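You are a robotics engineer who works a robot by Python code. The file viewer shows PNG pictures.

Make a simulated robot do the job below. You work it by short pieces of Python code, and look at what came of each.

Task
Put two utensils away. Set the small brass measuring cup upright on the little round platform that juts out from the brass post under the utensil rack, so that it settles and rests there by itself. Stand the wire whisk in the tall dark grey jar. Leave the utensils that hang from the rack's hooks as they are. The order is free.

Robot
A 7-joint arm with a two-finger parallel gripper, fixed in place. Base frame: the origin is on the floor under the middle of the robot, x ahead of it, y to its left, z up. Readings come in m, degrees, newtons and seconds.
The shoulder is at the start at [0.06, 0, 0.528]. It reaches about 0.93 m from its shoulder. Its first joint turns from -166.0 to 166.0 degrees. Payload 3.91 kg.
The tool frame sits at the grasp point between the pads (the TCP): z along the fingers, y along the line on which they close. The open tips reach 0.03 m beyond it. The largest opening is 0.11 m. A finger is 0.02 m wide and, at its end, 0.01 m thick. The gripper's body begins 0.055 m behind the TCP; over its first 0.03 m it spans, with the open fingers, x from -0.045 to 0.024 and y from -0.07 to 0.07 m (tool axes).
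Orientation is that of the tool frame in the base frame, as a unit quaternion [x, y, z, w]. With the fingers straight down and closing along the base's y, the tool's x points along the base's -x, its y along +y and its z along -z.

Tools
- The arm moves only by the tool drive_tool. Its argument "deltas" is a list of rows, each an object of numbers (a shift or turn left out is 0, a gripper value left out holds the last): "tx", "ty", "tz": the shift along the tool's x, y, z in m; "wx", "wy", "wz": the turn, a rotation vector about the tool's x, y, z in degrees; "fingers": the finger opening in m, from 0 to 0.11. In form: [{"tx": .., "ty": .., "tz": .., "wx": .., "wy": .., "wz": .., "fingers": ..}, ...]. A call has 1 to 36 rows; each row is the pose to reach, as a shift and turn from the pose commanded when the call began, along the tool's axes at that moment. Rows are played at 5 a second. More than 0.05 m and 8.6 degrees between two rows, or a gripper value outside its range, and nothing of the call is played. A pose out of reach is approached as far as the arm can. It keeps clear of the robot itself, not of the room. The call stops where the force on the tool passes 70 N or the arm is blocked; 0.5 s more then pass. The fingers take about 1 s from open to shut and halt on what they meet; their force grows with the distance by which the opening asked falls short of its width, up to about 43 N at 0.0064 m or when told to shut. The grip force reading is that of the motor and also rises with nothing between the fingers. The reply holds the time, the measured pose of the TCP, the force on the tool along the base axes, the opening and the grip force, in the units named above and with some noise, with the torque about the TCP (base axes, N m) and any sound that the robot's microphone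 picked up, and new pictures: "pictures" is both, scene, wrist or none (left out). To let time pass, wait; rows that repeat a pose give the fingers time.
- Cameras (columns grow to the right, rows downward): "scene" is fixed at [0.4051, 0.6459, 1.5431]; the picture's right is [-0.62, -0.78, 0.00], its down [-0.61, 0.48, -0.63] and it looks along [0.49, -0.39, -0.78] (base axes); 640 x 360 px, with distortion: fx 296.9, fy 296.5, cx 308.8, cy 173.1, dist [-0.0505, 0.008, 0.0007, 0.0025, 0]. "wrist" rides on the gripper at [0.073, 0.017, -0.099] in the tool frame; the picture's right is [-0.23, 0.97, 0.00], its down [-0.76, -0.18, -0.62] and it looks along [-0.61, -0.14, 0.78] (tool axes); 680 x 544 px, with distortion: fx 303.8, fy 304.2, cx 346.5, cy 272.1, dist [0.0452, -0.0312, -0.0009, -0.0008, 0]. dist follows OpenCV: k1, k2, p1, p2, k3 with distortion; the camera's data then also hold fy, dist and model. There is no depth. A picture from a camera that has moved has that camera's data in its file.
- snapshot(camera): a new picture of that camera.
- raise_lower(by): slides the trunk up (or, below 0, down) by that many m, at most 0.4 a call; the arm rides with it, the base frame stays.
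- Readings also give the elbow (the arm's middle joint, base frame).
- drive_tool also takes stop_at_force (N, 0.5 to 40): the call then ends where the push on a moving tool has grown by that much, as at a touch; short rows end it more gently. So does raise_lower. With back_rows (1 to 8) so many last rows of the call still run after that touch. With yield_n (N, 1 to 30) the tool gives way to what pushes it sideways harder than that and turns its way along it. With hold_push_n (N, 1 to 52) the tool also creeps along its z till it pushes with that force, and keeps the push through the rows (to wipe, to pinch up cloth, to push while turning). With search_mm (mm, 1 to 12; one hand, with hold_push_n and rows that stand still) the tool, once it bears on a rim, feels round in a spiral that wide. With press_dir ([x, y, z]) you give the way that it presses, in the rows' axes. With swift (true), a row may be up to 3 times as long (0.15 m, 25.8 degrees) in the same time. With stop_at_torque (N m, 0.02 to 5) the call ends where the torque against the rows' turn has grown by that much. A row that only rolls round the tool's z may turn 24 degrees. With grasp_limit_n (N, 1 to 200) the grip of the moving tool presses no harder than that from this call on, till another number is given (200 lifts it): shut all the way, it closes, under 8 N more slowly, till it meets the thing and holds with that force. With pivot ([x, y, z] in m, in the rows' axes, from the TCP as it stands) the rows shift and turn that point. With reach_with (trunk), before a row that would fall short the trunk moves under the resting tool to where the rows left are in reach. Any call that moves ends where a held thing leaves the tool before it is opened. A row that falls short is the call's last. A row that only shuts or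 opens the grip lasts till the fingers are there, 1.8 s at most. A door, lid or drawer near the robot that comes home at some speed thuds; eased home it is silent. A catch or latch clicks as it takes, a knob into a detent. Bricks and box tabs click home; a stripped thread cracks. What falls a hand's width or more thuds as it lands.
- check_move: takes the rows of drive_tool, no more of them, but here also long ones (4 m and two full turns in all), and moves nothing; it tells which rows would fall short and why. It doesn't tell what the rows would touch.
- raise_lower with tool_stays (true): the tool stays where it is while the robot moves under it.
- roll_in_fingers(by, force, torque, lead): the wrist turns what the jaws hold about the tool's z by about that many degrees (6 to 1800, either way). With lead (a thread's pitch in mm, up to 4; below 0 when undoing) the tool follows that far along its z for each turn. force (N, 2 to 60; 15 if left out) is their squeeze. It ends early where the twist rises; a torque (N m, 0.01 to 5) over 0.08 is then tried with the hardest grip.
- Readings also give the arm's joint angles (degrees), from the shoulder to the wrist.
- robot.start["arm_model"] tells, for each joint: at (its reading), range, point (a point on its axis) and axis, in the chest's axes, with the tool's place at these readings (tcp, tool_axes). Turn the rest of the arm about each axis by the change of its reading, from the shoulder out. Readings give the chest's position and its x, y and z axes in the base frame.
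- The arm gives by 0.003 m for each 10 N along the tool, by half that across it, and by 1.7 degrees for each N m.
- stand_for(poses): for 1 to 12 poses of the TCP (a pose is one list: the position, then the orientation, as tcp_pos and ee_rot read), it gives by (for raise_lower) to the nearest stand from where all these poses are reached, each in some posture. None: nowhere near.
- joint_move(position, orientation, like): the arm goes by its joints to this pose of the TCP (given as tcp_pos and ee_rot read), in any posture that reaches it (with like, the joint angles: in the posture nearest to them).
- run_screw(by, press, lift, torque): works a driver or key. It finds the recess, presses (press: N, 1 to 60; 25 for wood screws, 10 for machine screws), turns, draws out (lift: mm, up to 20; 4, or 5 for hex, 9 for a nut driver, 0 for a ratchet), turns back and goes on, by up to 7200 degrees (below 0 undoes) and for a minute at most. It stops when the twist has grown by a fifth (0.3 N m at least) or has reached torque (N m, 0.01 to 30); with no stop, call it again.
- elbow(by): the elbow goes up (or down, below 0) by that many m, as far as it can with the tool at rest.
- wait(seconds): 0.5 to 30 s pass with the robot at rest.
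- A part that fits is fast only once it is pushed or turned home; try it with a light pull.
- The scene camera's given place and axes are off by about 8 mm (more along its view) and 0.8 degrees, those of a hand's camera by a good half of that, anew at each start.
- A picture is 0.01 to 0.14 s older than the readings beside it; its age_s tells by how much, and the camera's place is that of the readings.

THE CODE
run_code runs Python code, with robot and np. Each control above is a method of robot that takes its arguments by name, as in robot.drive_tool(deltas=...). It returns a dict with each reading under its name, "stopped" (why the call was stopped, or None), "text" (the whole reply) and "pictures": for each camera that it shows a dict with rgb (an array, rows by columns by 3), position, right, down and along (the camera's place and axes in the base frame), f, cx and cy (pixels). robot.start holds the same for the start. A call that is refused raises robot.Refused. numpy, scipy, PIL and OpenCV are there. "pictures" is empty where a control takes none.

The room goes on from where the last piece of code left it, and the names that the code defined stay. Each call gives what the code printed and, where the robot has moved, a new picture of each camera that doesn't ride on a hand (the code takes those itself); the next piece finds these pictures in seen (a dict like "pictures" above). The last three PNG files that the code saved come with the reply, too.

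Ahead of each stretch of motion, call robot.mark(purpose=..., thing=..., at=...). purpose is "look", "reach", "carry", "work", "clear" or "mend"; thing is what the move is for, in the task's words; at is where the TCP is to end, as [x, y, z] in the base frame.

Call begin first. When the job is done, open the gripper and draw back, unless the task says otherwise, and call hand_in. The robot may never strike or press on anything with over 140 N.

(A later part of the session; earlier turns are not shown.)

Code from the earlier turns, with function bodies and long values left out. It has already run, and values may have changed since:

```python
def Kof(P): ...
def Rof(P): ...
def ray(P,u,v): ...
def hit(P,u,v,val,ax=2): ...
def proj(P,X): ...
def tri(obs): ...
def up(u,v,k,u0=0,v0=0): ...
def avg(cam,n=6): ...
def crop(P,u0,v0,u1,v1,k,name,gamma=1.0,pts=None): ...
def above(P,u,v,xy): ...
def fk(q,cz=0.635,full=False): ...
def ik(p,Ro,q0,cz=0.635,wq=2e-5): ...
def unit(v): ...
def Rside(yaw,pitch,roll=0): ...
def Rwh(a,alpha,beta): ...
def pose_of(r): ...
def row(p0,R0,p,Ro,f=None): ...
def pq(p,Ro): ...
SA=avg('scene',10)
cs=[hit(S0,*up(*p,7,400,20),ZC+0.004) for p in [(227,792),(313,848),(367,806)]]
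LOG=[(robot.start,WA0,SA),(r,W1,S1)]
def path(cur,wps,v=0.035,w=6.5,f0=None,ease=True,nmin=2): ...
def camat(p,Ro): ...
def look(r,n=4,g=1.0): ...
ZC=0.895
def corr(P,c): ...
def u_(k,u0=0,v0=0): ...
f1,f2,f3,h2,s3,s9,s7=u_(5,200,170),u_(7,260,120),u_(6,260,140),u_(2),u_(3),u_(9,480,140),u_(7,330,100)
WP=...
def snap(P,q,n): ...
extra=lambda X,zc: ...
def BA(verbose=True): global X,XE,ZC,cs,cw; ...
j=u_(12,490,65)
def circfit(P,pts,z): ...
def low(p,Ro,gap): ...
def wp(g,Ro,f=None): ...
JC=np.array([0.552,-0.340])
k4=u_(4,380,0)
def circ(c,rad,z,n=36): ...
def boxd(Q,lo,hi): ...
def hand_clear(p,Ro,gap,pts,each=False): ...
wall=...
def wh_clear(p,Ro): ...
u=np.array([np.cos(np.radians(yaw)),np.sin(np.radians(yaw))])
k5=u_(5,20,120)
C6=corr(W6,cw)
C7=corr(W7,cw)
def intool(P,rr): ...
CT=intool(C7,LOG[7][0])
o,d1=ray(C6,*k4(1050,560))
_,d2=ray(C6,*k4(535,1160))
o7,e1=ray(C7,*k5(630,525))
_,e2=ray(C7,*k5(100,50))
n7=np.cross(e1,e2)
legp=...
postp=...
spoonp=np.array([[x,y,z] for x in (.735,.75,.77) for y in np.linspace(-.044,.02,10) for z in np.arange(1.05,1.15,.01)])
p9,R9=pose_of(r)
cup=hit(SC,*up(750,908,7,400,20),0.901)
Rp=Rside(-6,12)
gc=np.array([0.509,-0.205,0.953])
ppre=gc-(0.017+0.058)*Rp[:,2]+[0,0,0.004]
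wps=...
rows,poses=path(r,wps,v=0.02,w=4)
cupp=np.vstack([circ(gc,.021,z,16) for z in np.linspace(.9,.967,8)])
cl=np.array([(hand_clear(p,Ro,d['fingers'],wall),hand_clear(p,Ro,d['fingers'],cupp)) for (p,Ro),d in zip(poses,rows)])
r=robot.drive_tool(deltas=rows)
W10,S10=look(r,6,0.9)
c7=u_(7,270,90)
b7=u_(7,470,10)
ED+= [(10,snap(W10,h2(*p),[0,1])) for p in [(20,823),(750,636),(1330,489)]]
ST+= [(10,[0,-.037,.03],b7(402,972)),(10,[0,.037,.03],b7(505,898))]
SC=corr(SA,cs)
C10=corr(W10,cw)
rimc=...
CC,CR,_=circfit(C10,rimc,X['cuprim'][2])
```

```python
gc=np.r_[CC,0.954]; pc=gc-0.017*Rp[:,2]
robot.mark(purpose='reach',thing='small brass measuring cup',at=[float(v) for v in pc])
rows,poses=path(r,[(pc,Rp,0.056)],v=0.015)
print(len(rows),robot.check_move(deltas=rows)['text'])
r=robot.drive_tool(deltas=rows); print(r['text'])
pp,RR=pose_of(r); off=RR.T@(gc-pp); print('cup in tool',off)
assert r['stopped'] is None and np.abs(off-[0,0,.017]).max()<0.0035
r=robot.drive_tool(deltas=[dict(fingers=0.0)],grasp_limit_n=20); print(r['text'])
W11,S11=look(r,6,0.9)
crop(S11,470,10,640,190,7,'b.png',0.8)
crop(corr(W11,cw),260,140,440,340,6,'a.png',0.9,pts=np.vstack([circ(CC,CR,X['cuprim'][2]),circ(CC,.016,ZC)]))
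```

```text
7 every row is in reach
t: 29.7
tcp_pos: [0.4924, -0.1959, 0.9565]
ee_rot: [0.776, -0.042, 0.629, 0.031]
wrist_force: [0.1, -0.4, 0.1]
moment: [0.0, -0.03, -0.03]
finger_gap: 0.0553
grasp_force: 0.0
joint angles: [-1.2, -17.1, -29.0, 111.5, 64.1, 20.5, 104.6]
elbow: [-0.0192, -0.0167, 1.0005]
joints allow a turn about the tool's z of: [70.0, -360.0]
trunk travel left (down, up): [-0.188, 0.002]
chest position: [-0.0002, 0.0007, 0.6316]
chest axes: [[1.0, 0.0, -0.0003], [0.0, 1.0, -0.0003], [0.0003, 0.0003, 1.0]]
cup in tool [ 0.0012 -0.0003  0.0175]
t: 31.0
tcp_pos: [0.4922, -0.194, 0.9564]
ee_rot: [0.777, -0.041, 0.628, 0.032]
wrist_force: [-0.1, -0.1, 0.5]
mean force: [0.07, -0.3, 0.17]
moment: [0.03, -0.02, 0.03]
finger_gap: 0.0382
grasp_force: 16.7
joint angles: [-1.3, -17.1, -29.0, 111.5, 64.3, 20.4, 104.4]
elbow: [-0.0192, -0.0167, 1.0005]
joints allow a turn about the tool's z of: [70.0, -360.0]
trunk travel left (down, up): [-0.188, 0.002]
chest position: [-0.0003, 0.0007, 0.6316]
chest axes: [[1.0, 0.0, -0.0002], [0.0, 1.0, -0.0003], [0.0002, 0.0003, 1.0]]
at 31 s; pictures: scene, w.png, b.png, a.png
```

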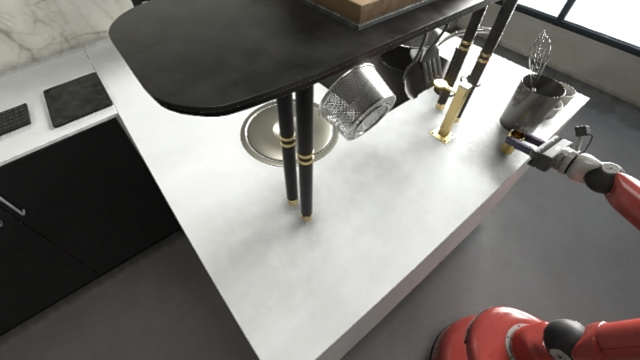

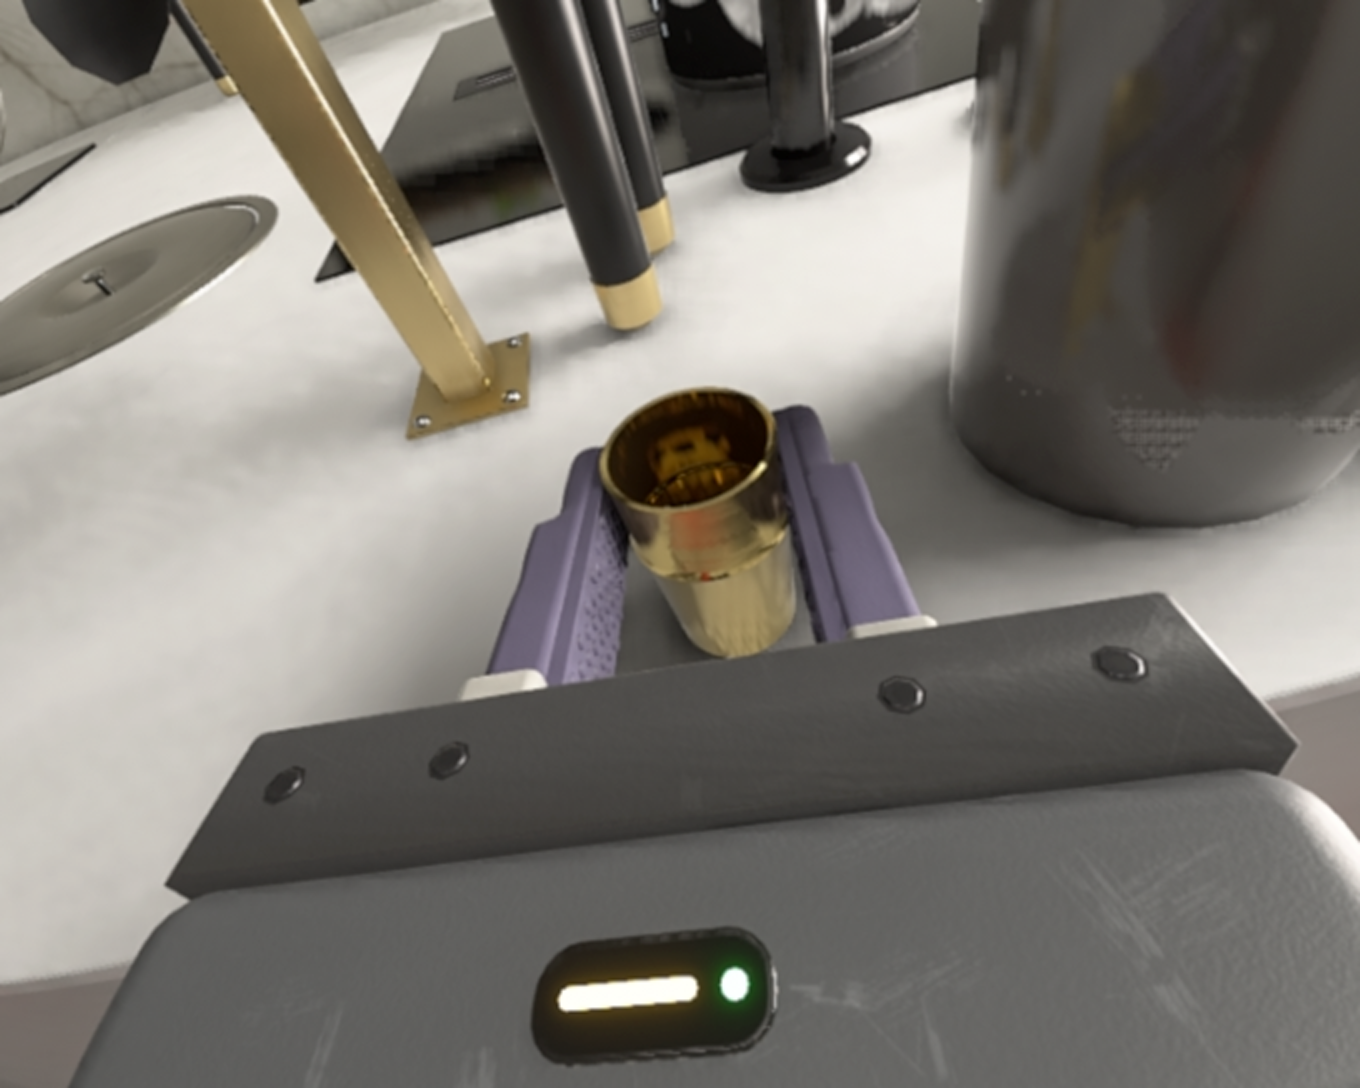

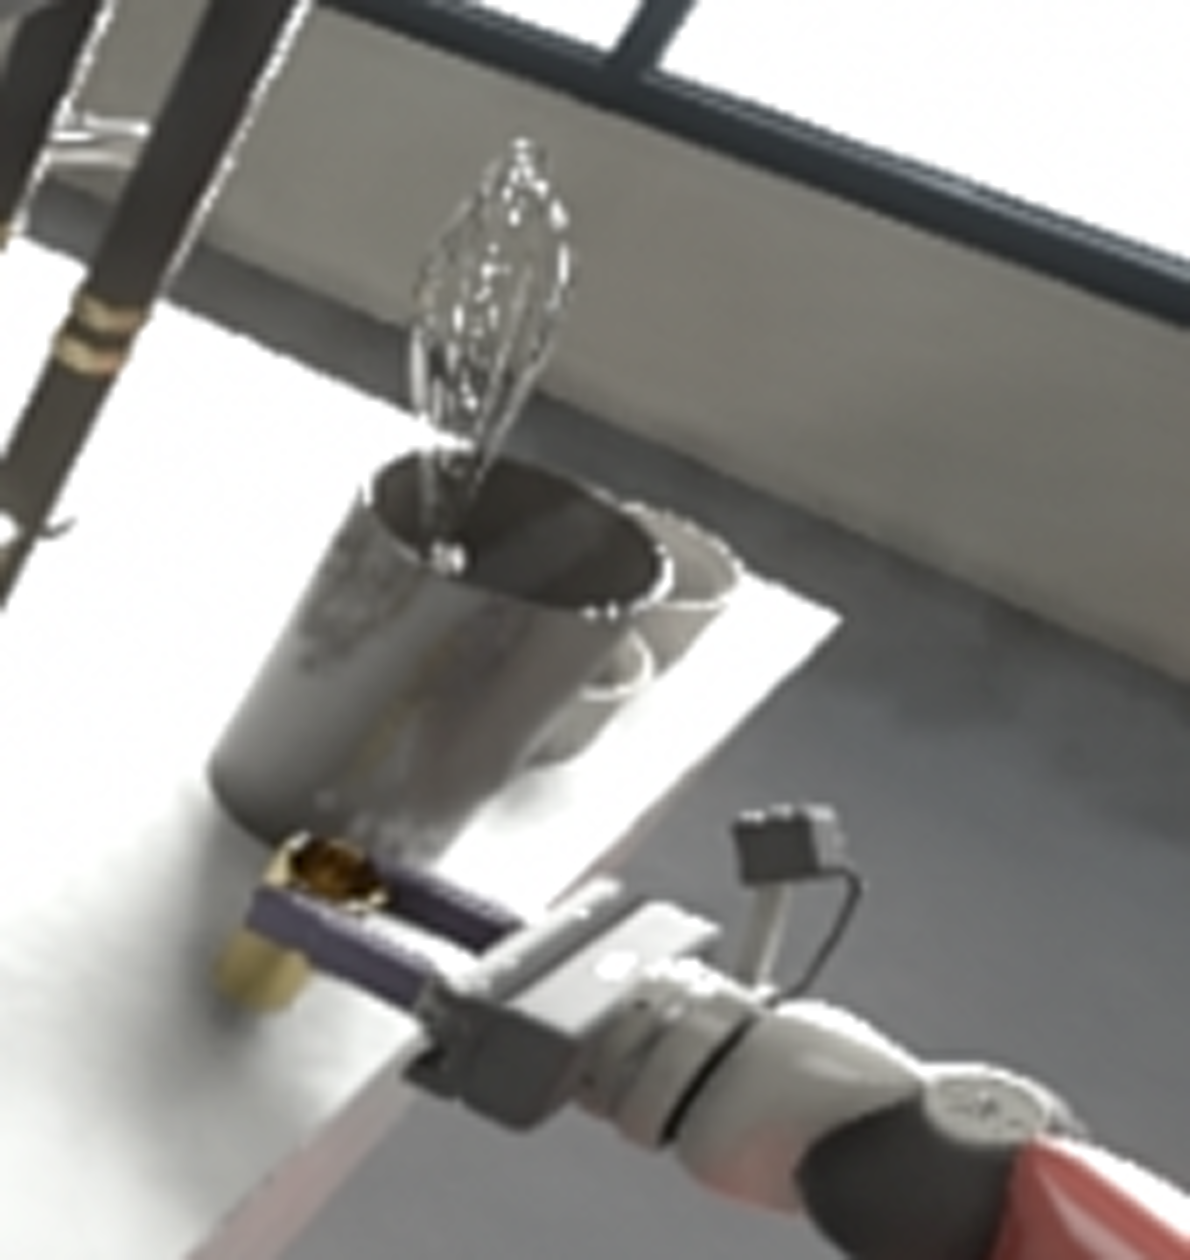

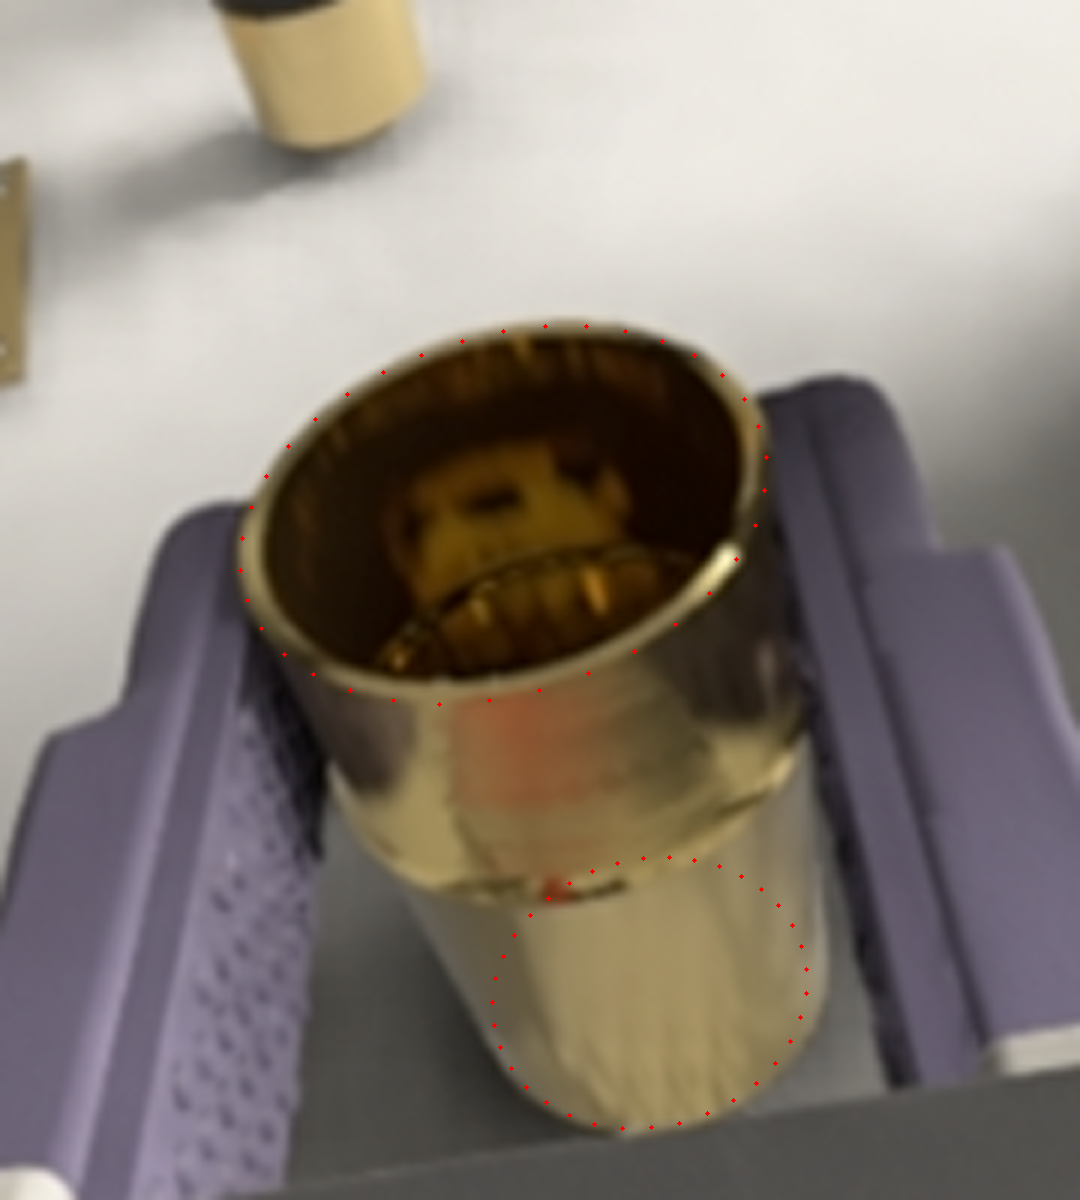

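```python
p11,R11=pose_of(r); p11=(p11+pp)/2
bt=R11.T@(np.r_[CC+[0.0003,0],0.8995]-p11); bt[1]=0; print(bt,'up in tool',R11.T@[0,0,1])
PL=np.array([0.7412,-0.0993,1.053]); Rq=Rside(-3,12)
def wb(b,Ro): return (np.array(b)-Ro@bt,Ro,None)
wps=[wb([0.517,-0.185,0.96],Rside(-5.5,12)),wb([0.565,-0.125,1.072],Rside(-4,12)),wb([0.635,-0.0995,1.101],Rq),wb([0.705,-0.0993,1.101],Rq),wb([0.733,-0.0993,1.086],Rq),wb(PL+[0,0,0.013],Rq)]
rows,poses=path(r,wps,v=0.018,w=4)
print(len(rows),robot.check_move(deltas=rows)['text'])
q=np.array(r['joint angles'])
for p,Ro in poses:
    b=p+Ro@bt; dd=np.hypot(np.maximum(np.linalg.norm(postp[:,:2]-b[:2],axis=1)-.019,0),np.maximum(b[2]-postp[:,2],0)).min()
    q,e=ik(p,Ro,q,.634)
    print(b.round(3),'cup-post %.3f hand-post %.3f leg %.3f jar %.3f spoon %.3f'%(dd,hand_clear(p,Ro,.038,postp),hand_clear(p,Ro,.038,legp),hand_clear(p,Ro,.038,wall),hand_clear(p,Ro,.038,spoonp)),q.round())
```

```text
[-0.0519  0.      0.0294] up in tool [ 0.9777 -0.0018 -0.2098]
25 every row is in reach
[ 0.51  -0.195  0.905] cup-post 0.148 hand-post 0.144 leg 0.151 jar 0.067 spoon 0.256 [  0. -17. -28. 111.  62.  21. 107.]
[ 0.511 -0.194  0.917] cup-post 0.146 hand-post 0.140 leg 0.150 jar 0.067 spoon 0.251 [  2. -17. -26. 109.  59.  22. 111.]
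[ 0.513 -0.191  0.935] cup-post 0.143 hand-post 0.136 leg 0.148 jar 0.069 spoon 0.243 [  5. -16. -23. 106.  55.  24. 116.]
[ 0.515 -0.187  0.951] cup-post 0.139 hand-post 0.132 leg 0.146 jar 0.072 spoon 0.236 [  7. -16. -21. 103.  52.  25. 121.]
[ 0.518 -0.183  0.967] cup-post 0.135 hand-post 0.128 leg 0.144 jar 0.074 spoon 0.230 [  9. -15. -19. 100.  49.  27. 125.]
[ 0.522 -0.177  0.983] cup-post 0.129 hand-post 0.123 leg 0.141 jar 0.076 spoon 0.223 [ 10. -14. -17.  97.  45.  28. 129.]
[ 0.527 -0.17   1.   ] cup-post 0.122 hand-post 0.116 leg 0.137 jar 0.082 spoon 0.215 [ 12. -13. -14.  94.  42.  30. 134.]
[ 0.532 -0.161  1.016] cup-post 0.113 hand-post 0.109 leg 0.132 jar 0.091 spoon 0.207 [ 13. -12. -12.  90.  39.  31. 138.]
[ 0.538 -0.152  1.032] cup-post 0.105 hand-post 0.102 leg 0.126 jar 0.100 spoon 0.197 [ 14. -11. -10.  87.  36.  33. 143.]
[ 0.546 -0.143  1.046] cup-post 0.095 hand-post 0.097 leg 0.119 jar 0.112 spoon 0.187 [ 15. -10.  -8.  83.  33.  34. 147.]
[ 0.553 -0.135  1.058] cup-post 0.086 hand-post 0.092 leg 0.112 jar 0.119 spoon 0.177 [ 15.  -8.  -6.  79.  30.  35. 150.]
[ 0.562 -0.127  1.069] cup-post 0.076 hand-post 0.086 leg 0.105 jar 0.126 spoon 0.167 [ 16.  -7.  -5.  76.  27.  37. 153.]
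[ 0.572 -0.12   1.078] cup-post 0.065 hand-post 0.079 leg 0.097 jar 0.132 spoon 0.155 [ 15.  -5.  -4.  72.  25.  38. 156.]
[ 0.586 -0.113  1.086] cup-post 0.051 hand-post 0.071 leg 0.086 jar 0.138 spoon 0.140 [ 15.  -2.  -3.  68.  22.  39. 159.]
[ 0.602 -0.106  1.094] cup-post 0.036 hand-post 0.065 leg 0.074 jar 0.145 spoon 0.123 [ 14.   1.  -2.  63.  20.  40. 162.]
[ 0.619 -0.101  1.099] cup-post 0.021 hand-post 0.059 leg 0.062 jar 0.150 spoon 0.106 [ 13.   4.  -2.  59.  18.  41. 164.]
[ 0.636 -0.099  1.101] cup-post 0.014 hand-post 0.056 leg 0.052 jar 0.152 spoon 0.090 [ 12.   7.  -2.  54.  17.  42. 165.]
[ 0.653 -0.099  1.101] cup-post 0.014 hand-post 0.055 leg 0.042 jar 0.153 spoon 0.074 [ 12.  10.  -2.  50.  16.  43. 166.]
[ 0.671 -0.099  1.101] cup-post 0.014 hand-post 0.055 leg 0.037 jar 0.155 spoon 0.058 [ 11.  14.  -2.  45.  15.  44. 168.]
[ 0.689 -0.099  1.101] cup-post 0.014 hand-post 0.056 leg 0.033 jar 0.158 spoon 0.043 [ 11.  18.  -3.  39.  14.  46. 169.]
[ 0.706 -0.099  1.101] cup-post 0.014 hand-post 0.058 leg 0.031 jar 0.161 spoon 0.032 [ 10.  23.  -3.  30.  13.  49. 170.]
[ 0.723 -0.099  1.095] cup-post 0.020 hand-post 0.044 leg 0.027 jar 0.160 spoon 0.026 [ 10.  27.  -3.  24.  13.  51. 171.]
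[ 0.735 -0.099  1.083] cup-post 0.030 hand-post 0.027 leg 0.018 jar 0.156 spoon 0.020 [ 10.  28.  -3.  26.  13.  49. 171.]
[ 0.74  -0.099  1.072] cup-post 0.035 hand-post 0.016 leg 0.014 jar 0.151 spoon 0.019 [ 10.  26.  -3.  32.  13.  45. 170.]
[ 0.741 -0.099  1.066] cup-post 0.036 hand-post 0.011 leg 0.013 jar 0.149 spoon 0.019 [ 10.  25.  -3.  35.  13.  43. 169.]
at 31 s; pictures: scene
```

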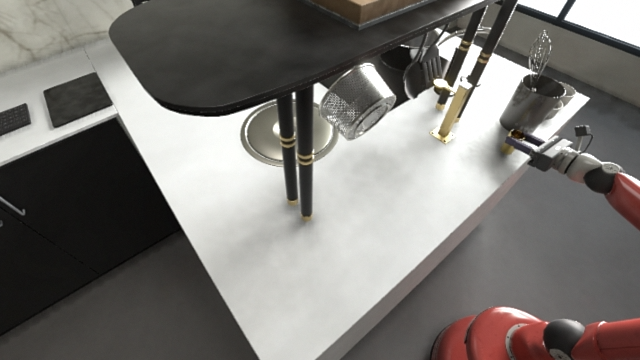

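```python
Rq=Rside(-1.5,12)
wps=[wb([0.517,-0.185,0.96],Rside(-5.5,12)),wb([0.565,-0.125,1.072],Rside(-3,12)),wb([0.635,-0.0995,1.102],Rq),wb([0.705,-0.0993,1.101],Rq),wb([0.732,-0.0993,1.085],Rq),wb(PL+[0,0,0.013],Rq)]
rows,poses=path(r,wps,v=0.018,w=4)
ck=robot.check_move(deltas=rows)['text']; print(len(rows),ck); assert ck.startswith('every')
robot.mark(purpose='carry',thing='small brass measuring cup',at=[float(v) for v in wb(PL,Rq)[0]])
r=robot.drive_tool(deltas=rows); print(r['text'])
W12,S12=look(r,6,0.8)
p12,R12=pose_of(r); b12=p12+R12@bt; print('bottom',b12,'up',R12@R11.T@[0,0,1],hand_clear(p12-[0,0,.014],R12,.038,postp,True))
crop(corr(S12,cs),410,30,530,130,11,'b.png',0.9,pts=np.vstack([circ(b12,.016,b12[2],16)]))
crop(corr(W12,cw),260,140,440,340,6,'a.png',0.7,pts=np.vstack([circ(b12,CR,b12[2]+.0663),circ(PL,.0193,PL[2])]))
```

```text
25 every row is in reach
t: 37.0
tcp_pos: [0.7221, -0.1013, 1.1237]
ee_rot: [0.777, -0.01, 0.629, 0.007]
wrist_force: [-0.1, 0.7, -1.0]
moment: [0.02, 0.02, 0.01]
finger_gap: 0.0371
grasp_force: 17.7
joint angles: [10.5, 25.2, -3.6, 33.3, 17.9, 44.7, 166.1]
elbow: [0.2503, -0.035, 0.9554]
joints allow a turn about the tool's z of: [10.0, -350.0]
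trunk travel left (down, up): [-0.188, 0.002]
chest position: [0.0013, 0.0018, 0.6331]
chest axes: [[1.0, 0.0, -0.0025], [0.0, 1.0, -0.0005], [0.0025, 0.0005, 1.0]]
bottom [ 0.74   -0.1016  1.0668] up [-0.0016  0.0001  1.    ] [0.0407 0.0189 0.0088 0.0097 0.0944 0.0497]
at 37 s; pictures: scene, w.png, b.png, a.png
```

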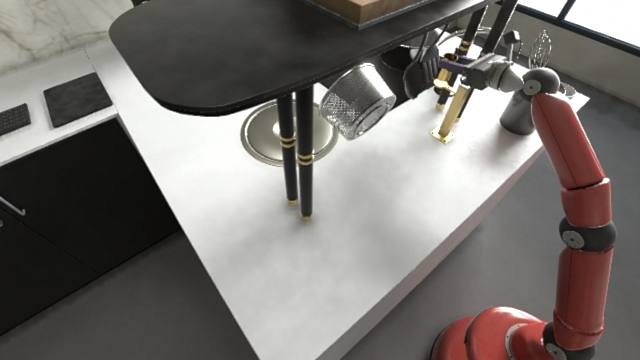

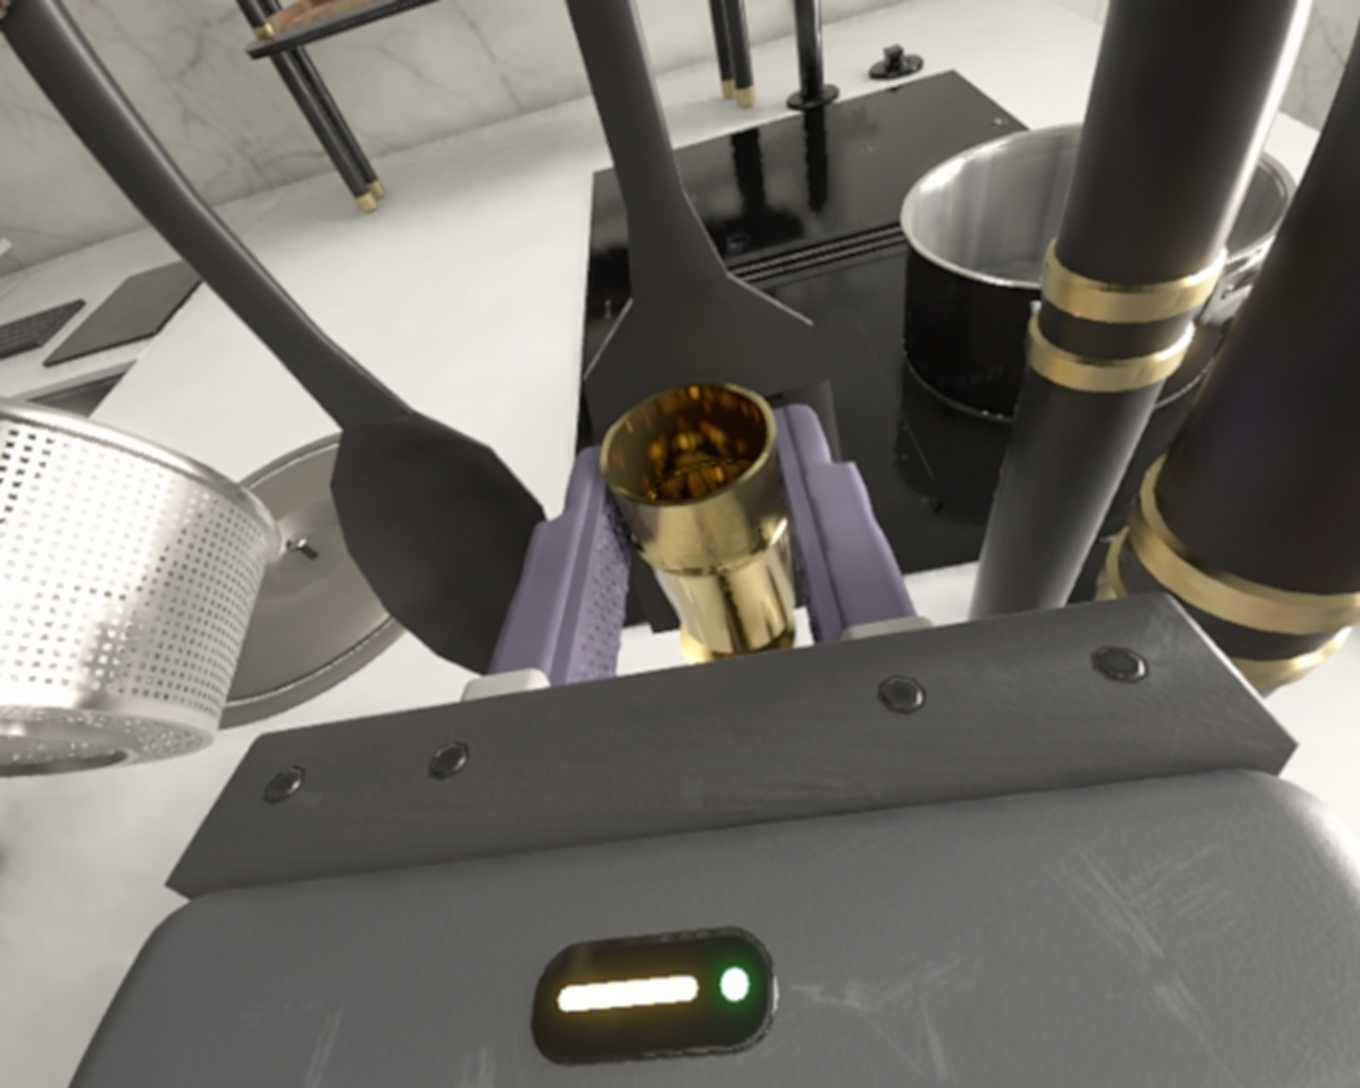

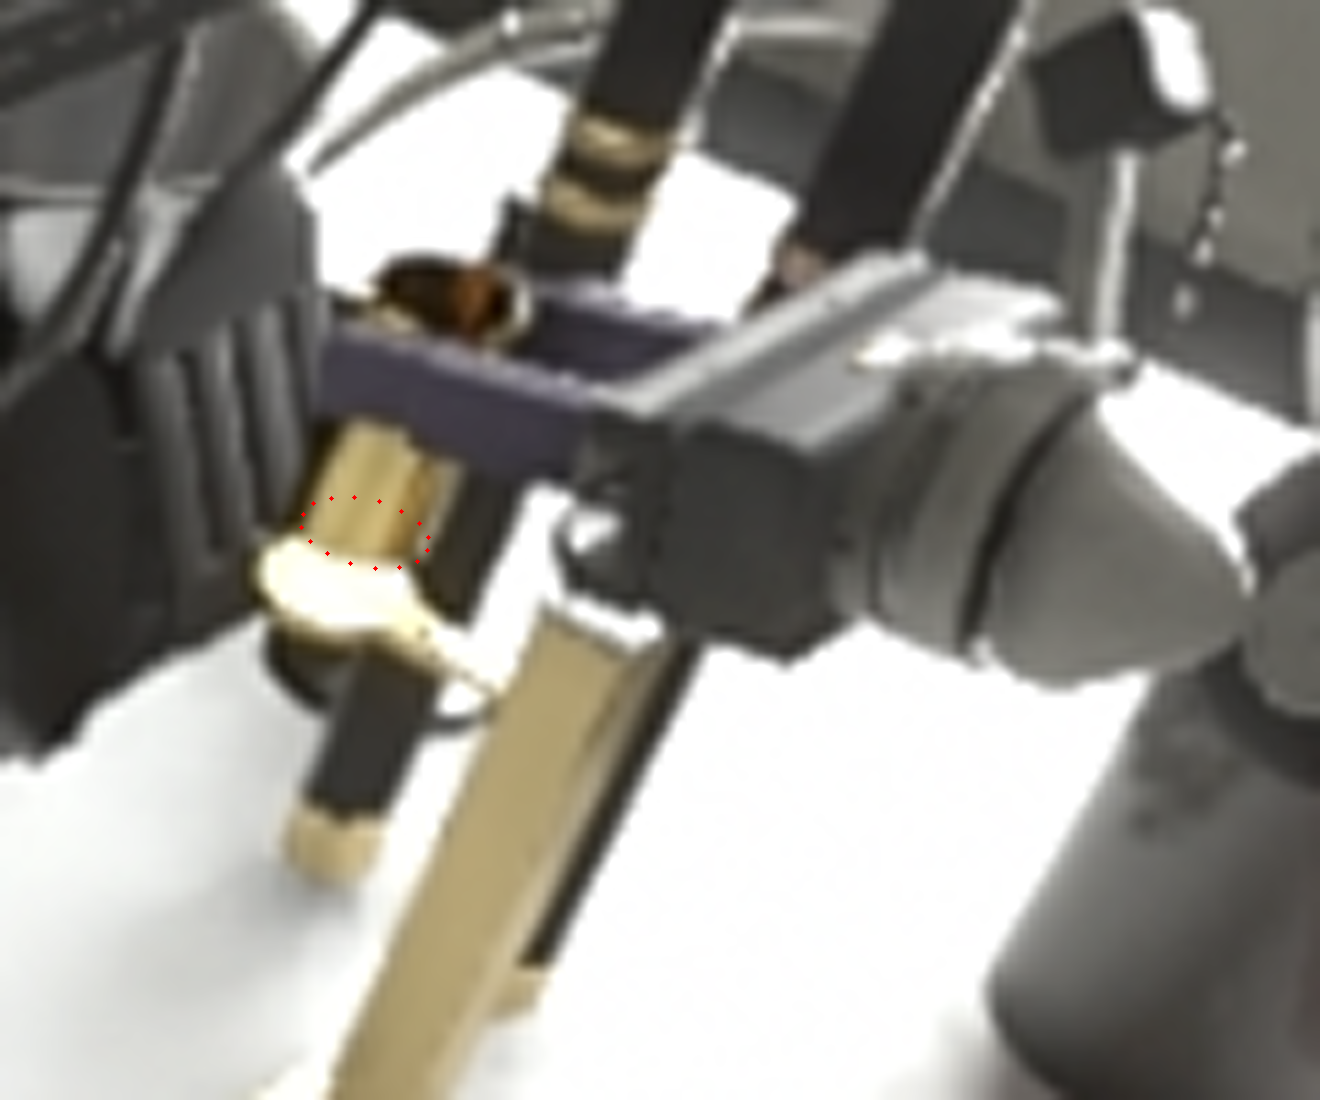

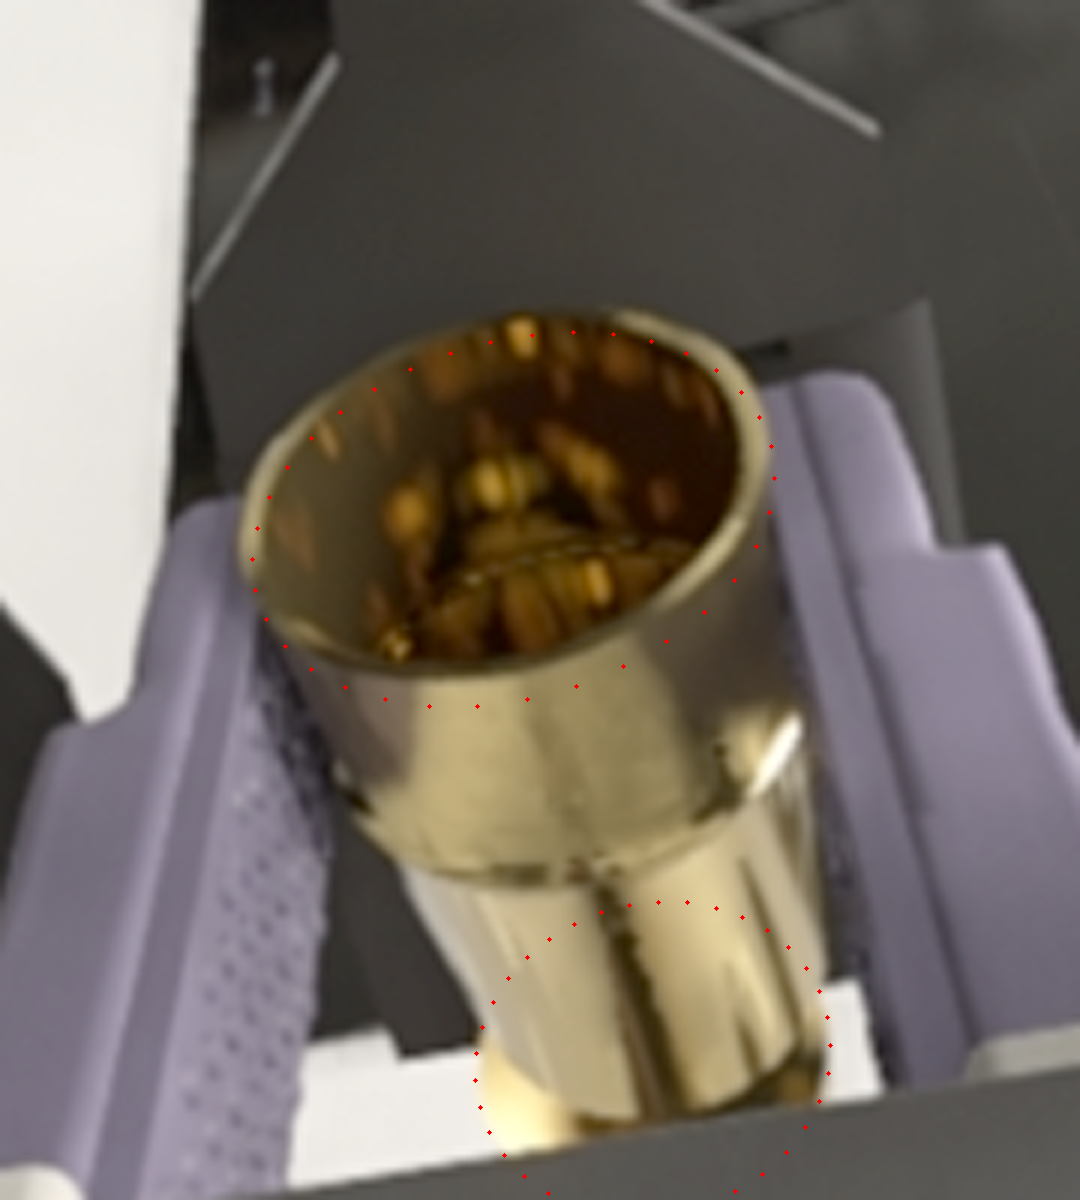

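```python
dz=[0.003,0.0065,0.009,0.0105]+list(np.arange(0.0112,0.0178,0.0007))
rows=[row(p12,R12,p12+[-0.0004*min(1,d/.009),0.0018*min(1,d/.009),-d],R12) for d in dz]
r=robot.drive_tool(deltas=rows,stop_at_force=2.5); print(r['text'])
W13,S13=look(r,6,0.8)
p13,R13=pose_of(r); b13=p13+R13@bt; print('bottom',b13)
crop(corr(S13,cs),410,30,530,130,11,'b.png',0.9)
crop(corr(W13,cw),260,140,440,340,6,'a.png',0.7,pts=np.vstack([circ(b13,CR,b13[2]+.0663),circ(PL,.0193,PL[2])]))
```

```text
t: 40.0
tcp_pos: [0.7232, -0.1007, 1.1096]
ee_rot: [0.777, -0.01, 0.629, 0.007]
wrist_force: [-0.1, 0.2, 0.0]
moment: [0.11, -0.01, 0.03]
finger_gap: 0.0371
grasp_force: 17.7
joint angles: [10.2, 22.6, -3.1, 40.6, 18.5, 40.2, 164.6]
elbow: [0.2341, -0.0343, 0.9626]
joints allow a turn about the tool's z of: [10.0, -360.0]
trunk travel left (down, up): [-0.188, 0.002]
chest position: [0.0011, 0.0019, 0.6331]
chest axes: [[1.0, 0.0, -0.0022], [0.0, 1.0, -0.0006], [0.0022, 0.0006, 1.0]]
stopped in row 12: the force on the tool changed by as much as was asked; the commanded pose now lies on the row's line, as far along as the tool got
bottom [ 0.7411 -0.101   1.0527]
at 40 s; pictures: scene, w.png, b.png, a.png
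```

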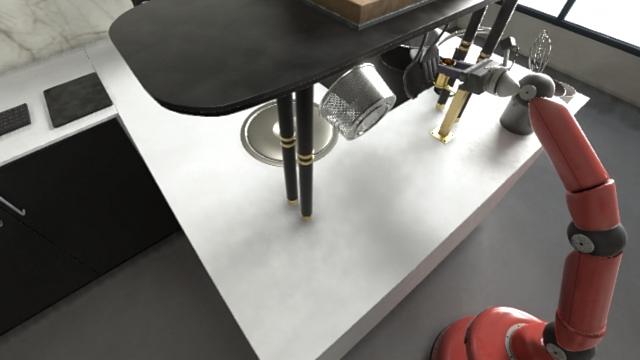

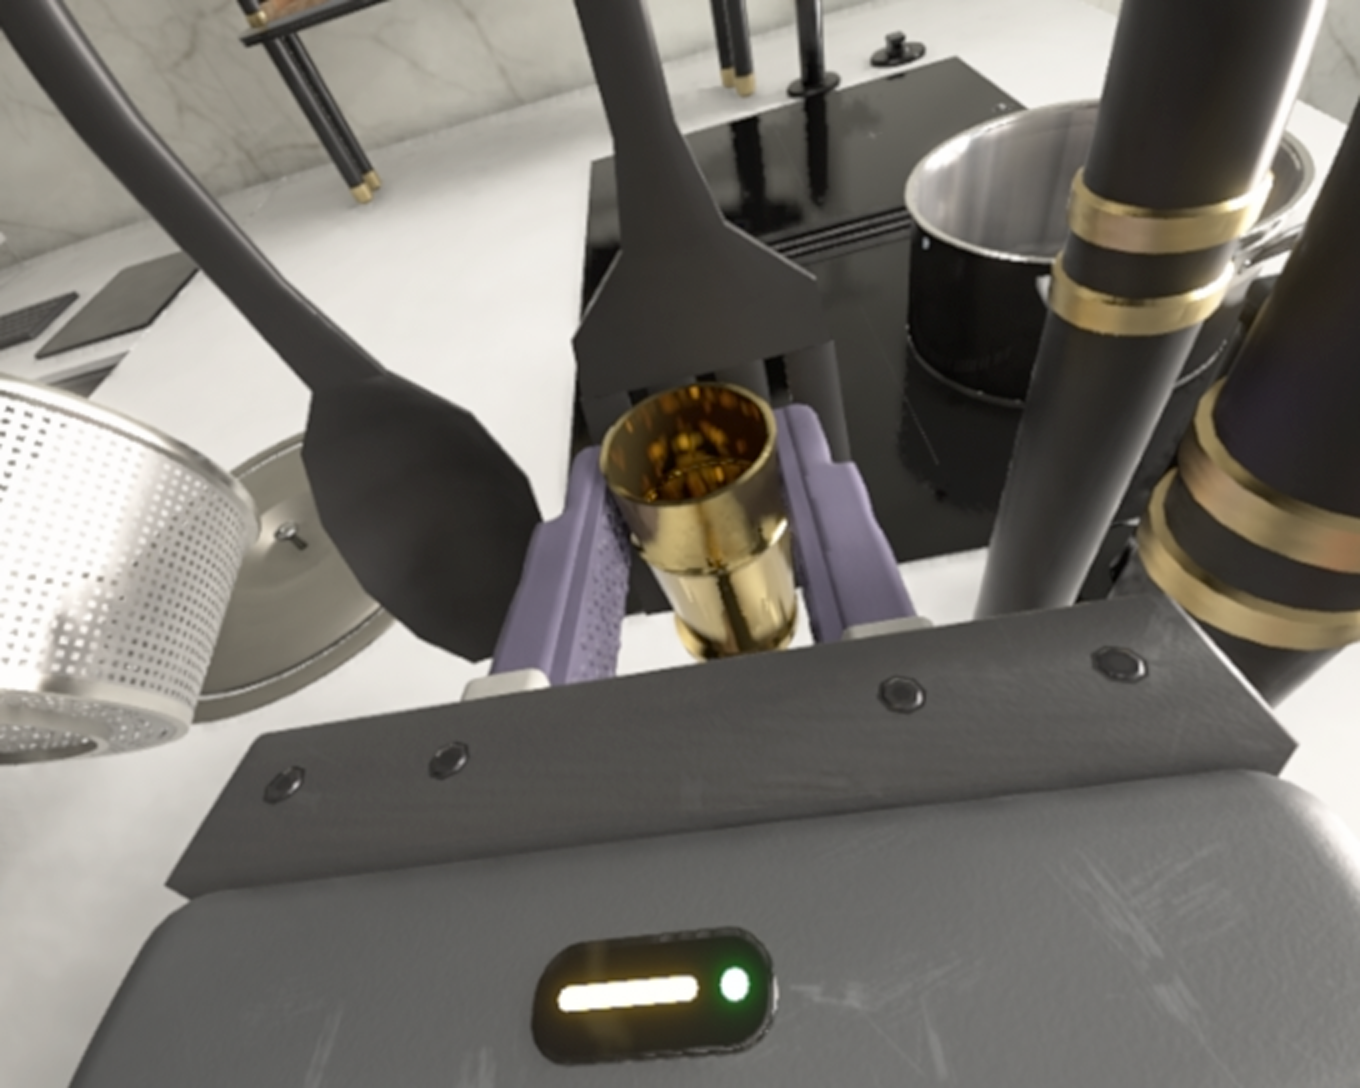

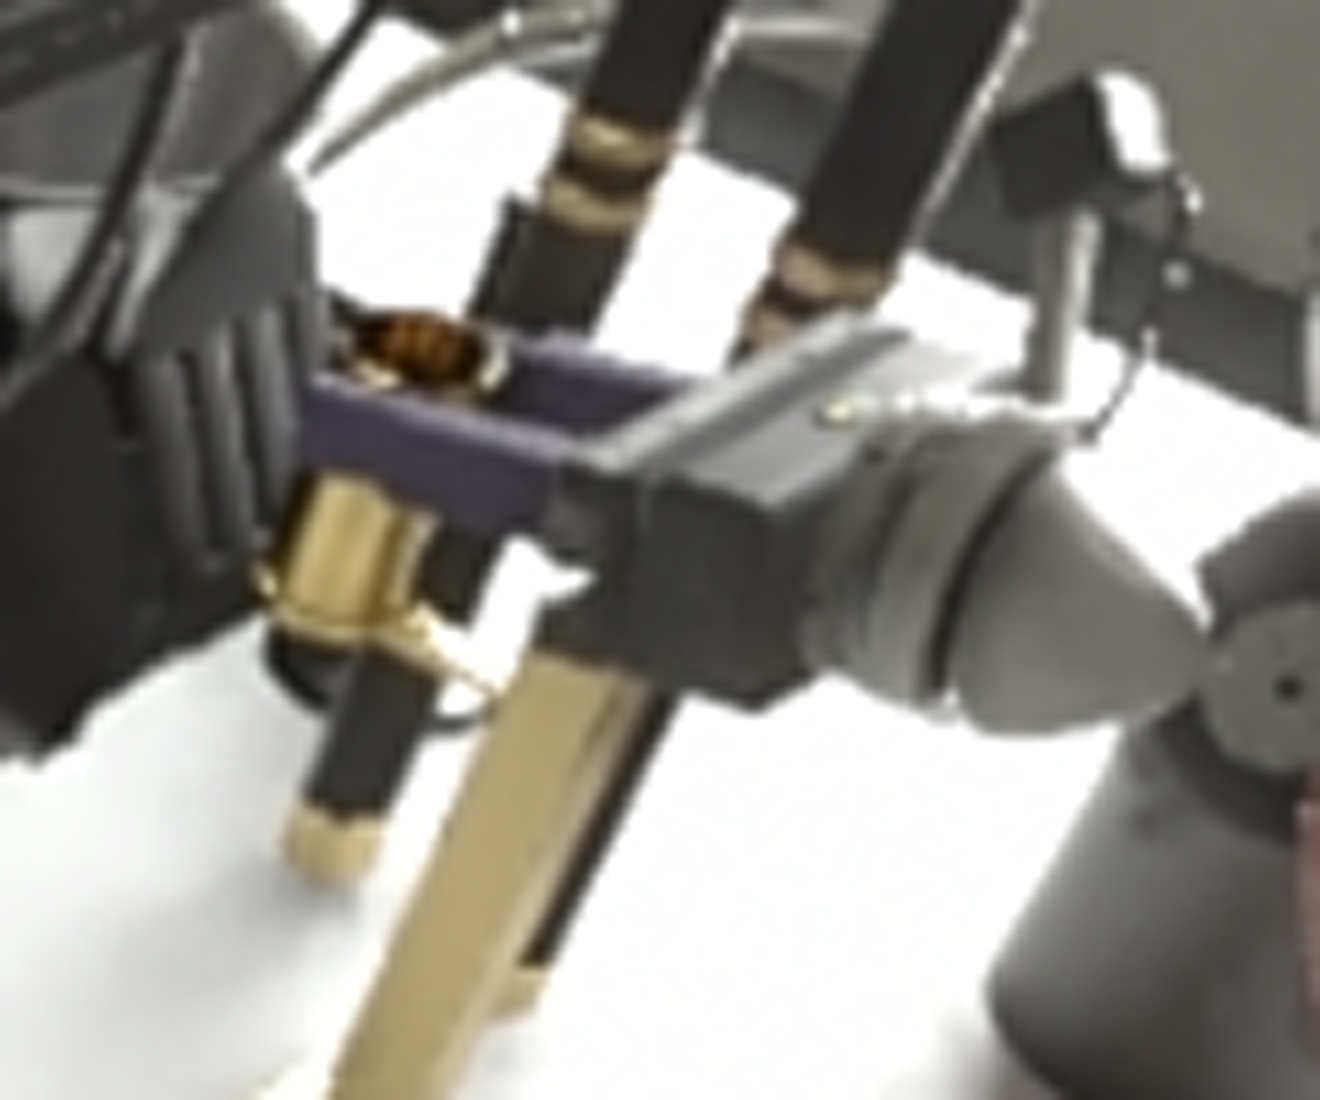

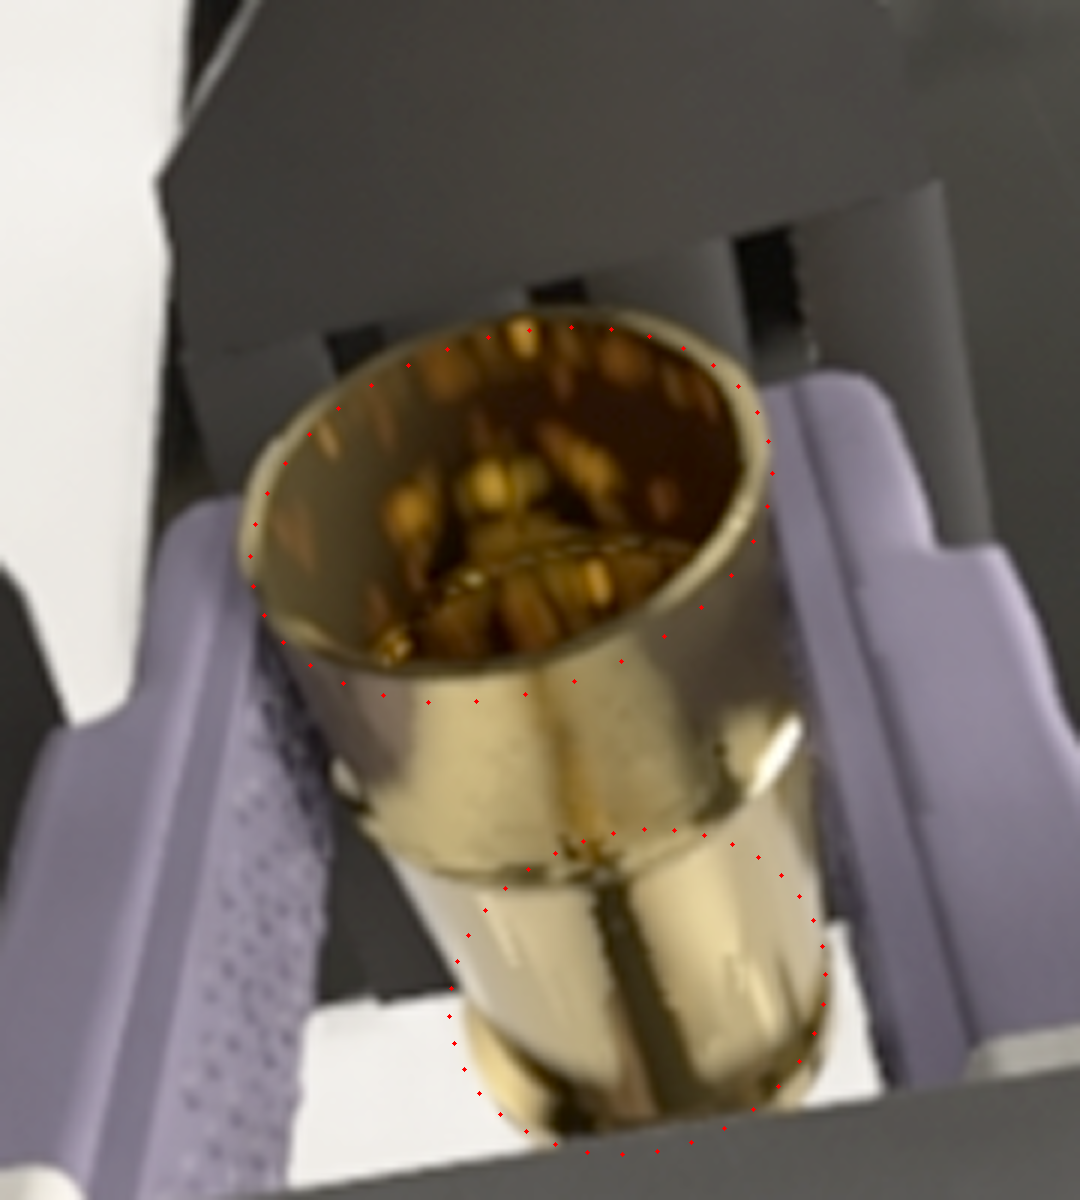

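```python
robot.mark(purpose='clear',thing='small brass measuring cup',at=[0.53,-0.096,1.16])
r=robot.drive_tool(deltas=[dict(fingers=0.042),dict(fingers=0.049),dict(fingers=0.056)]); print(r['text'])
W14,S14=look(r,4,0.8)
crop(S14,410,30,530,130,11,'b.png',0.9)
p14,R14=pose_of(r)
rows,poses=path(r,[(p14-0.06*R14[:,2]+[0,0,0.006],R14,0.056),([0.53,-0.096,1.16],R14,0.09)],v=0.022)
print(len(rows),robot.check_move(deltas=rows)['text'])
cupp=np.vstack([circ(b13,.0197,z,24) for z in np.linspace(1.053,1.12,10)])
print(np.array([[hand_clear(p,Ro,d['fingers'],o_) for o_ in (cupp,postp,legp,spoonp)] for (p,Ro),d in zip(poses,rows)]).min(0))
```

```text
t: 40.9
tcp_pos: [0.723, -0.1011, 1.1101]
ee_rot: [0.778, -0.01, 0.628, 0.008]
wrist_force: [0.0, 0.1, 0.1]
mean force: [-0.02, -0.2, 0.12]
moment: [-0.02, -0.02, 0.0]
finger_gap: 0.0561
grasp_force: 0.0
joint angles: [10.2, 22.7, -3.2, 40.2, 18.4, 40.6, 164.6]
elbow: [0.2341, -0.0343, 0.9626]
joints allow a turn about the tool's z of: [10.0, -360.0]
trunk travel left (down, up): [-0.188, 0.002]
chest position: [0.0012, 0.0019, 0.6331]
chest axes: [[1.0, 0.0, -0.0023], [0.0, 1.0, -0.0006], [0.0023, 0.0006, 1.0]]
12 every row is in reach
[0.0078 0.0115 0.0148 0.0141]
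at 41 s; pictures: scene, w.png, b.png
```

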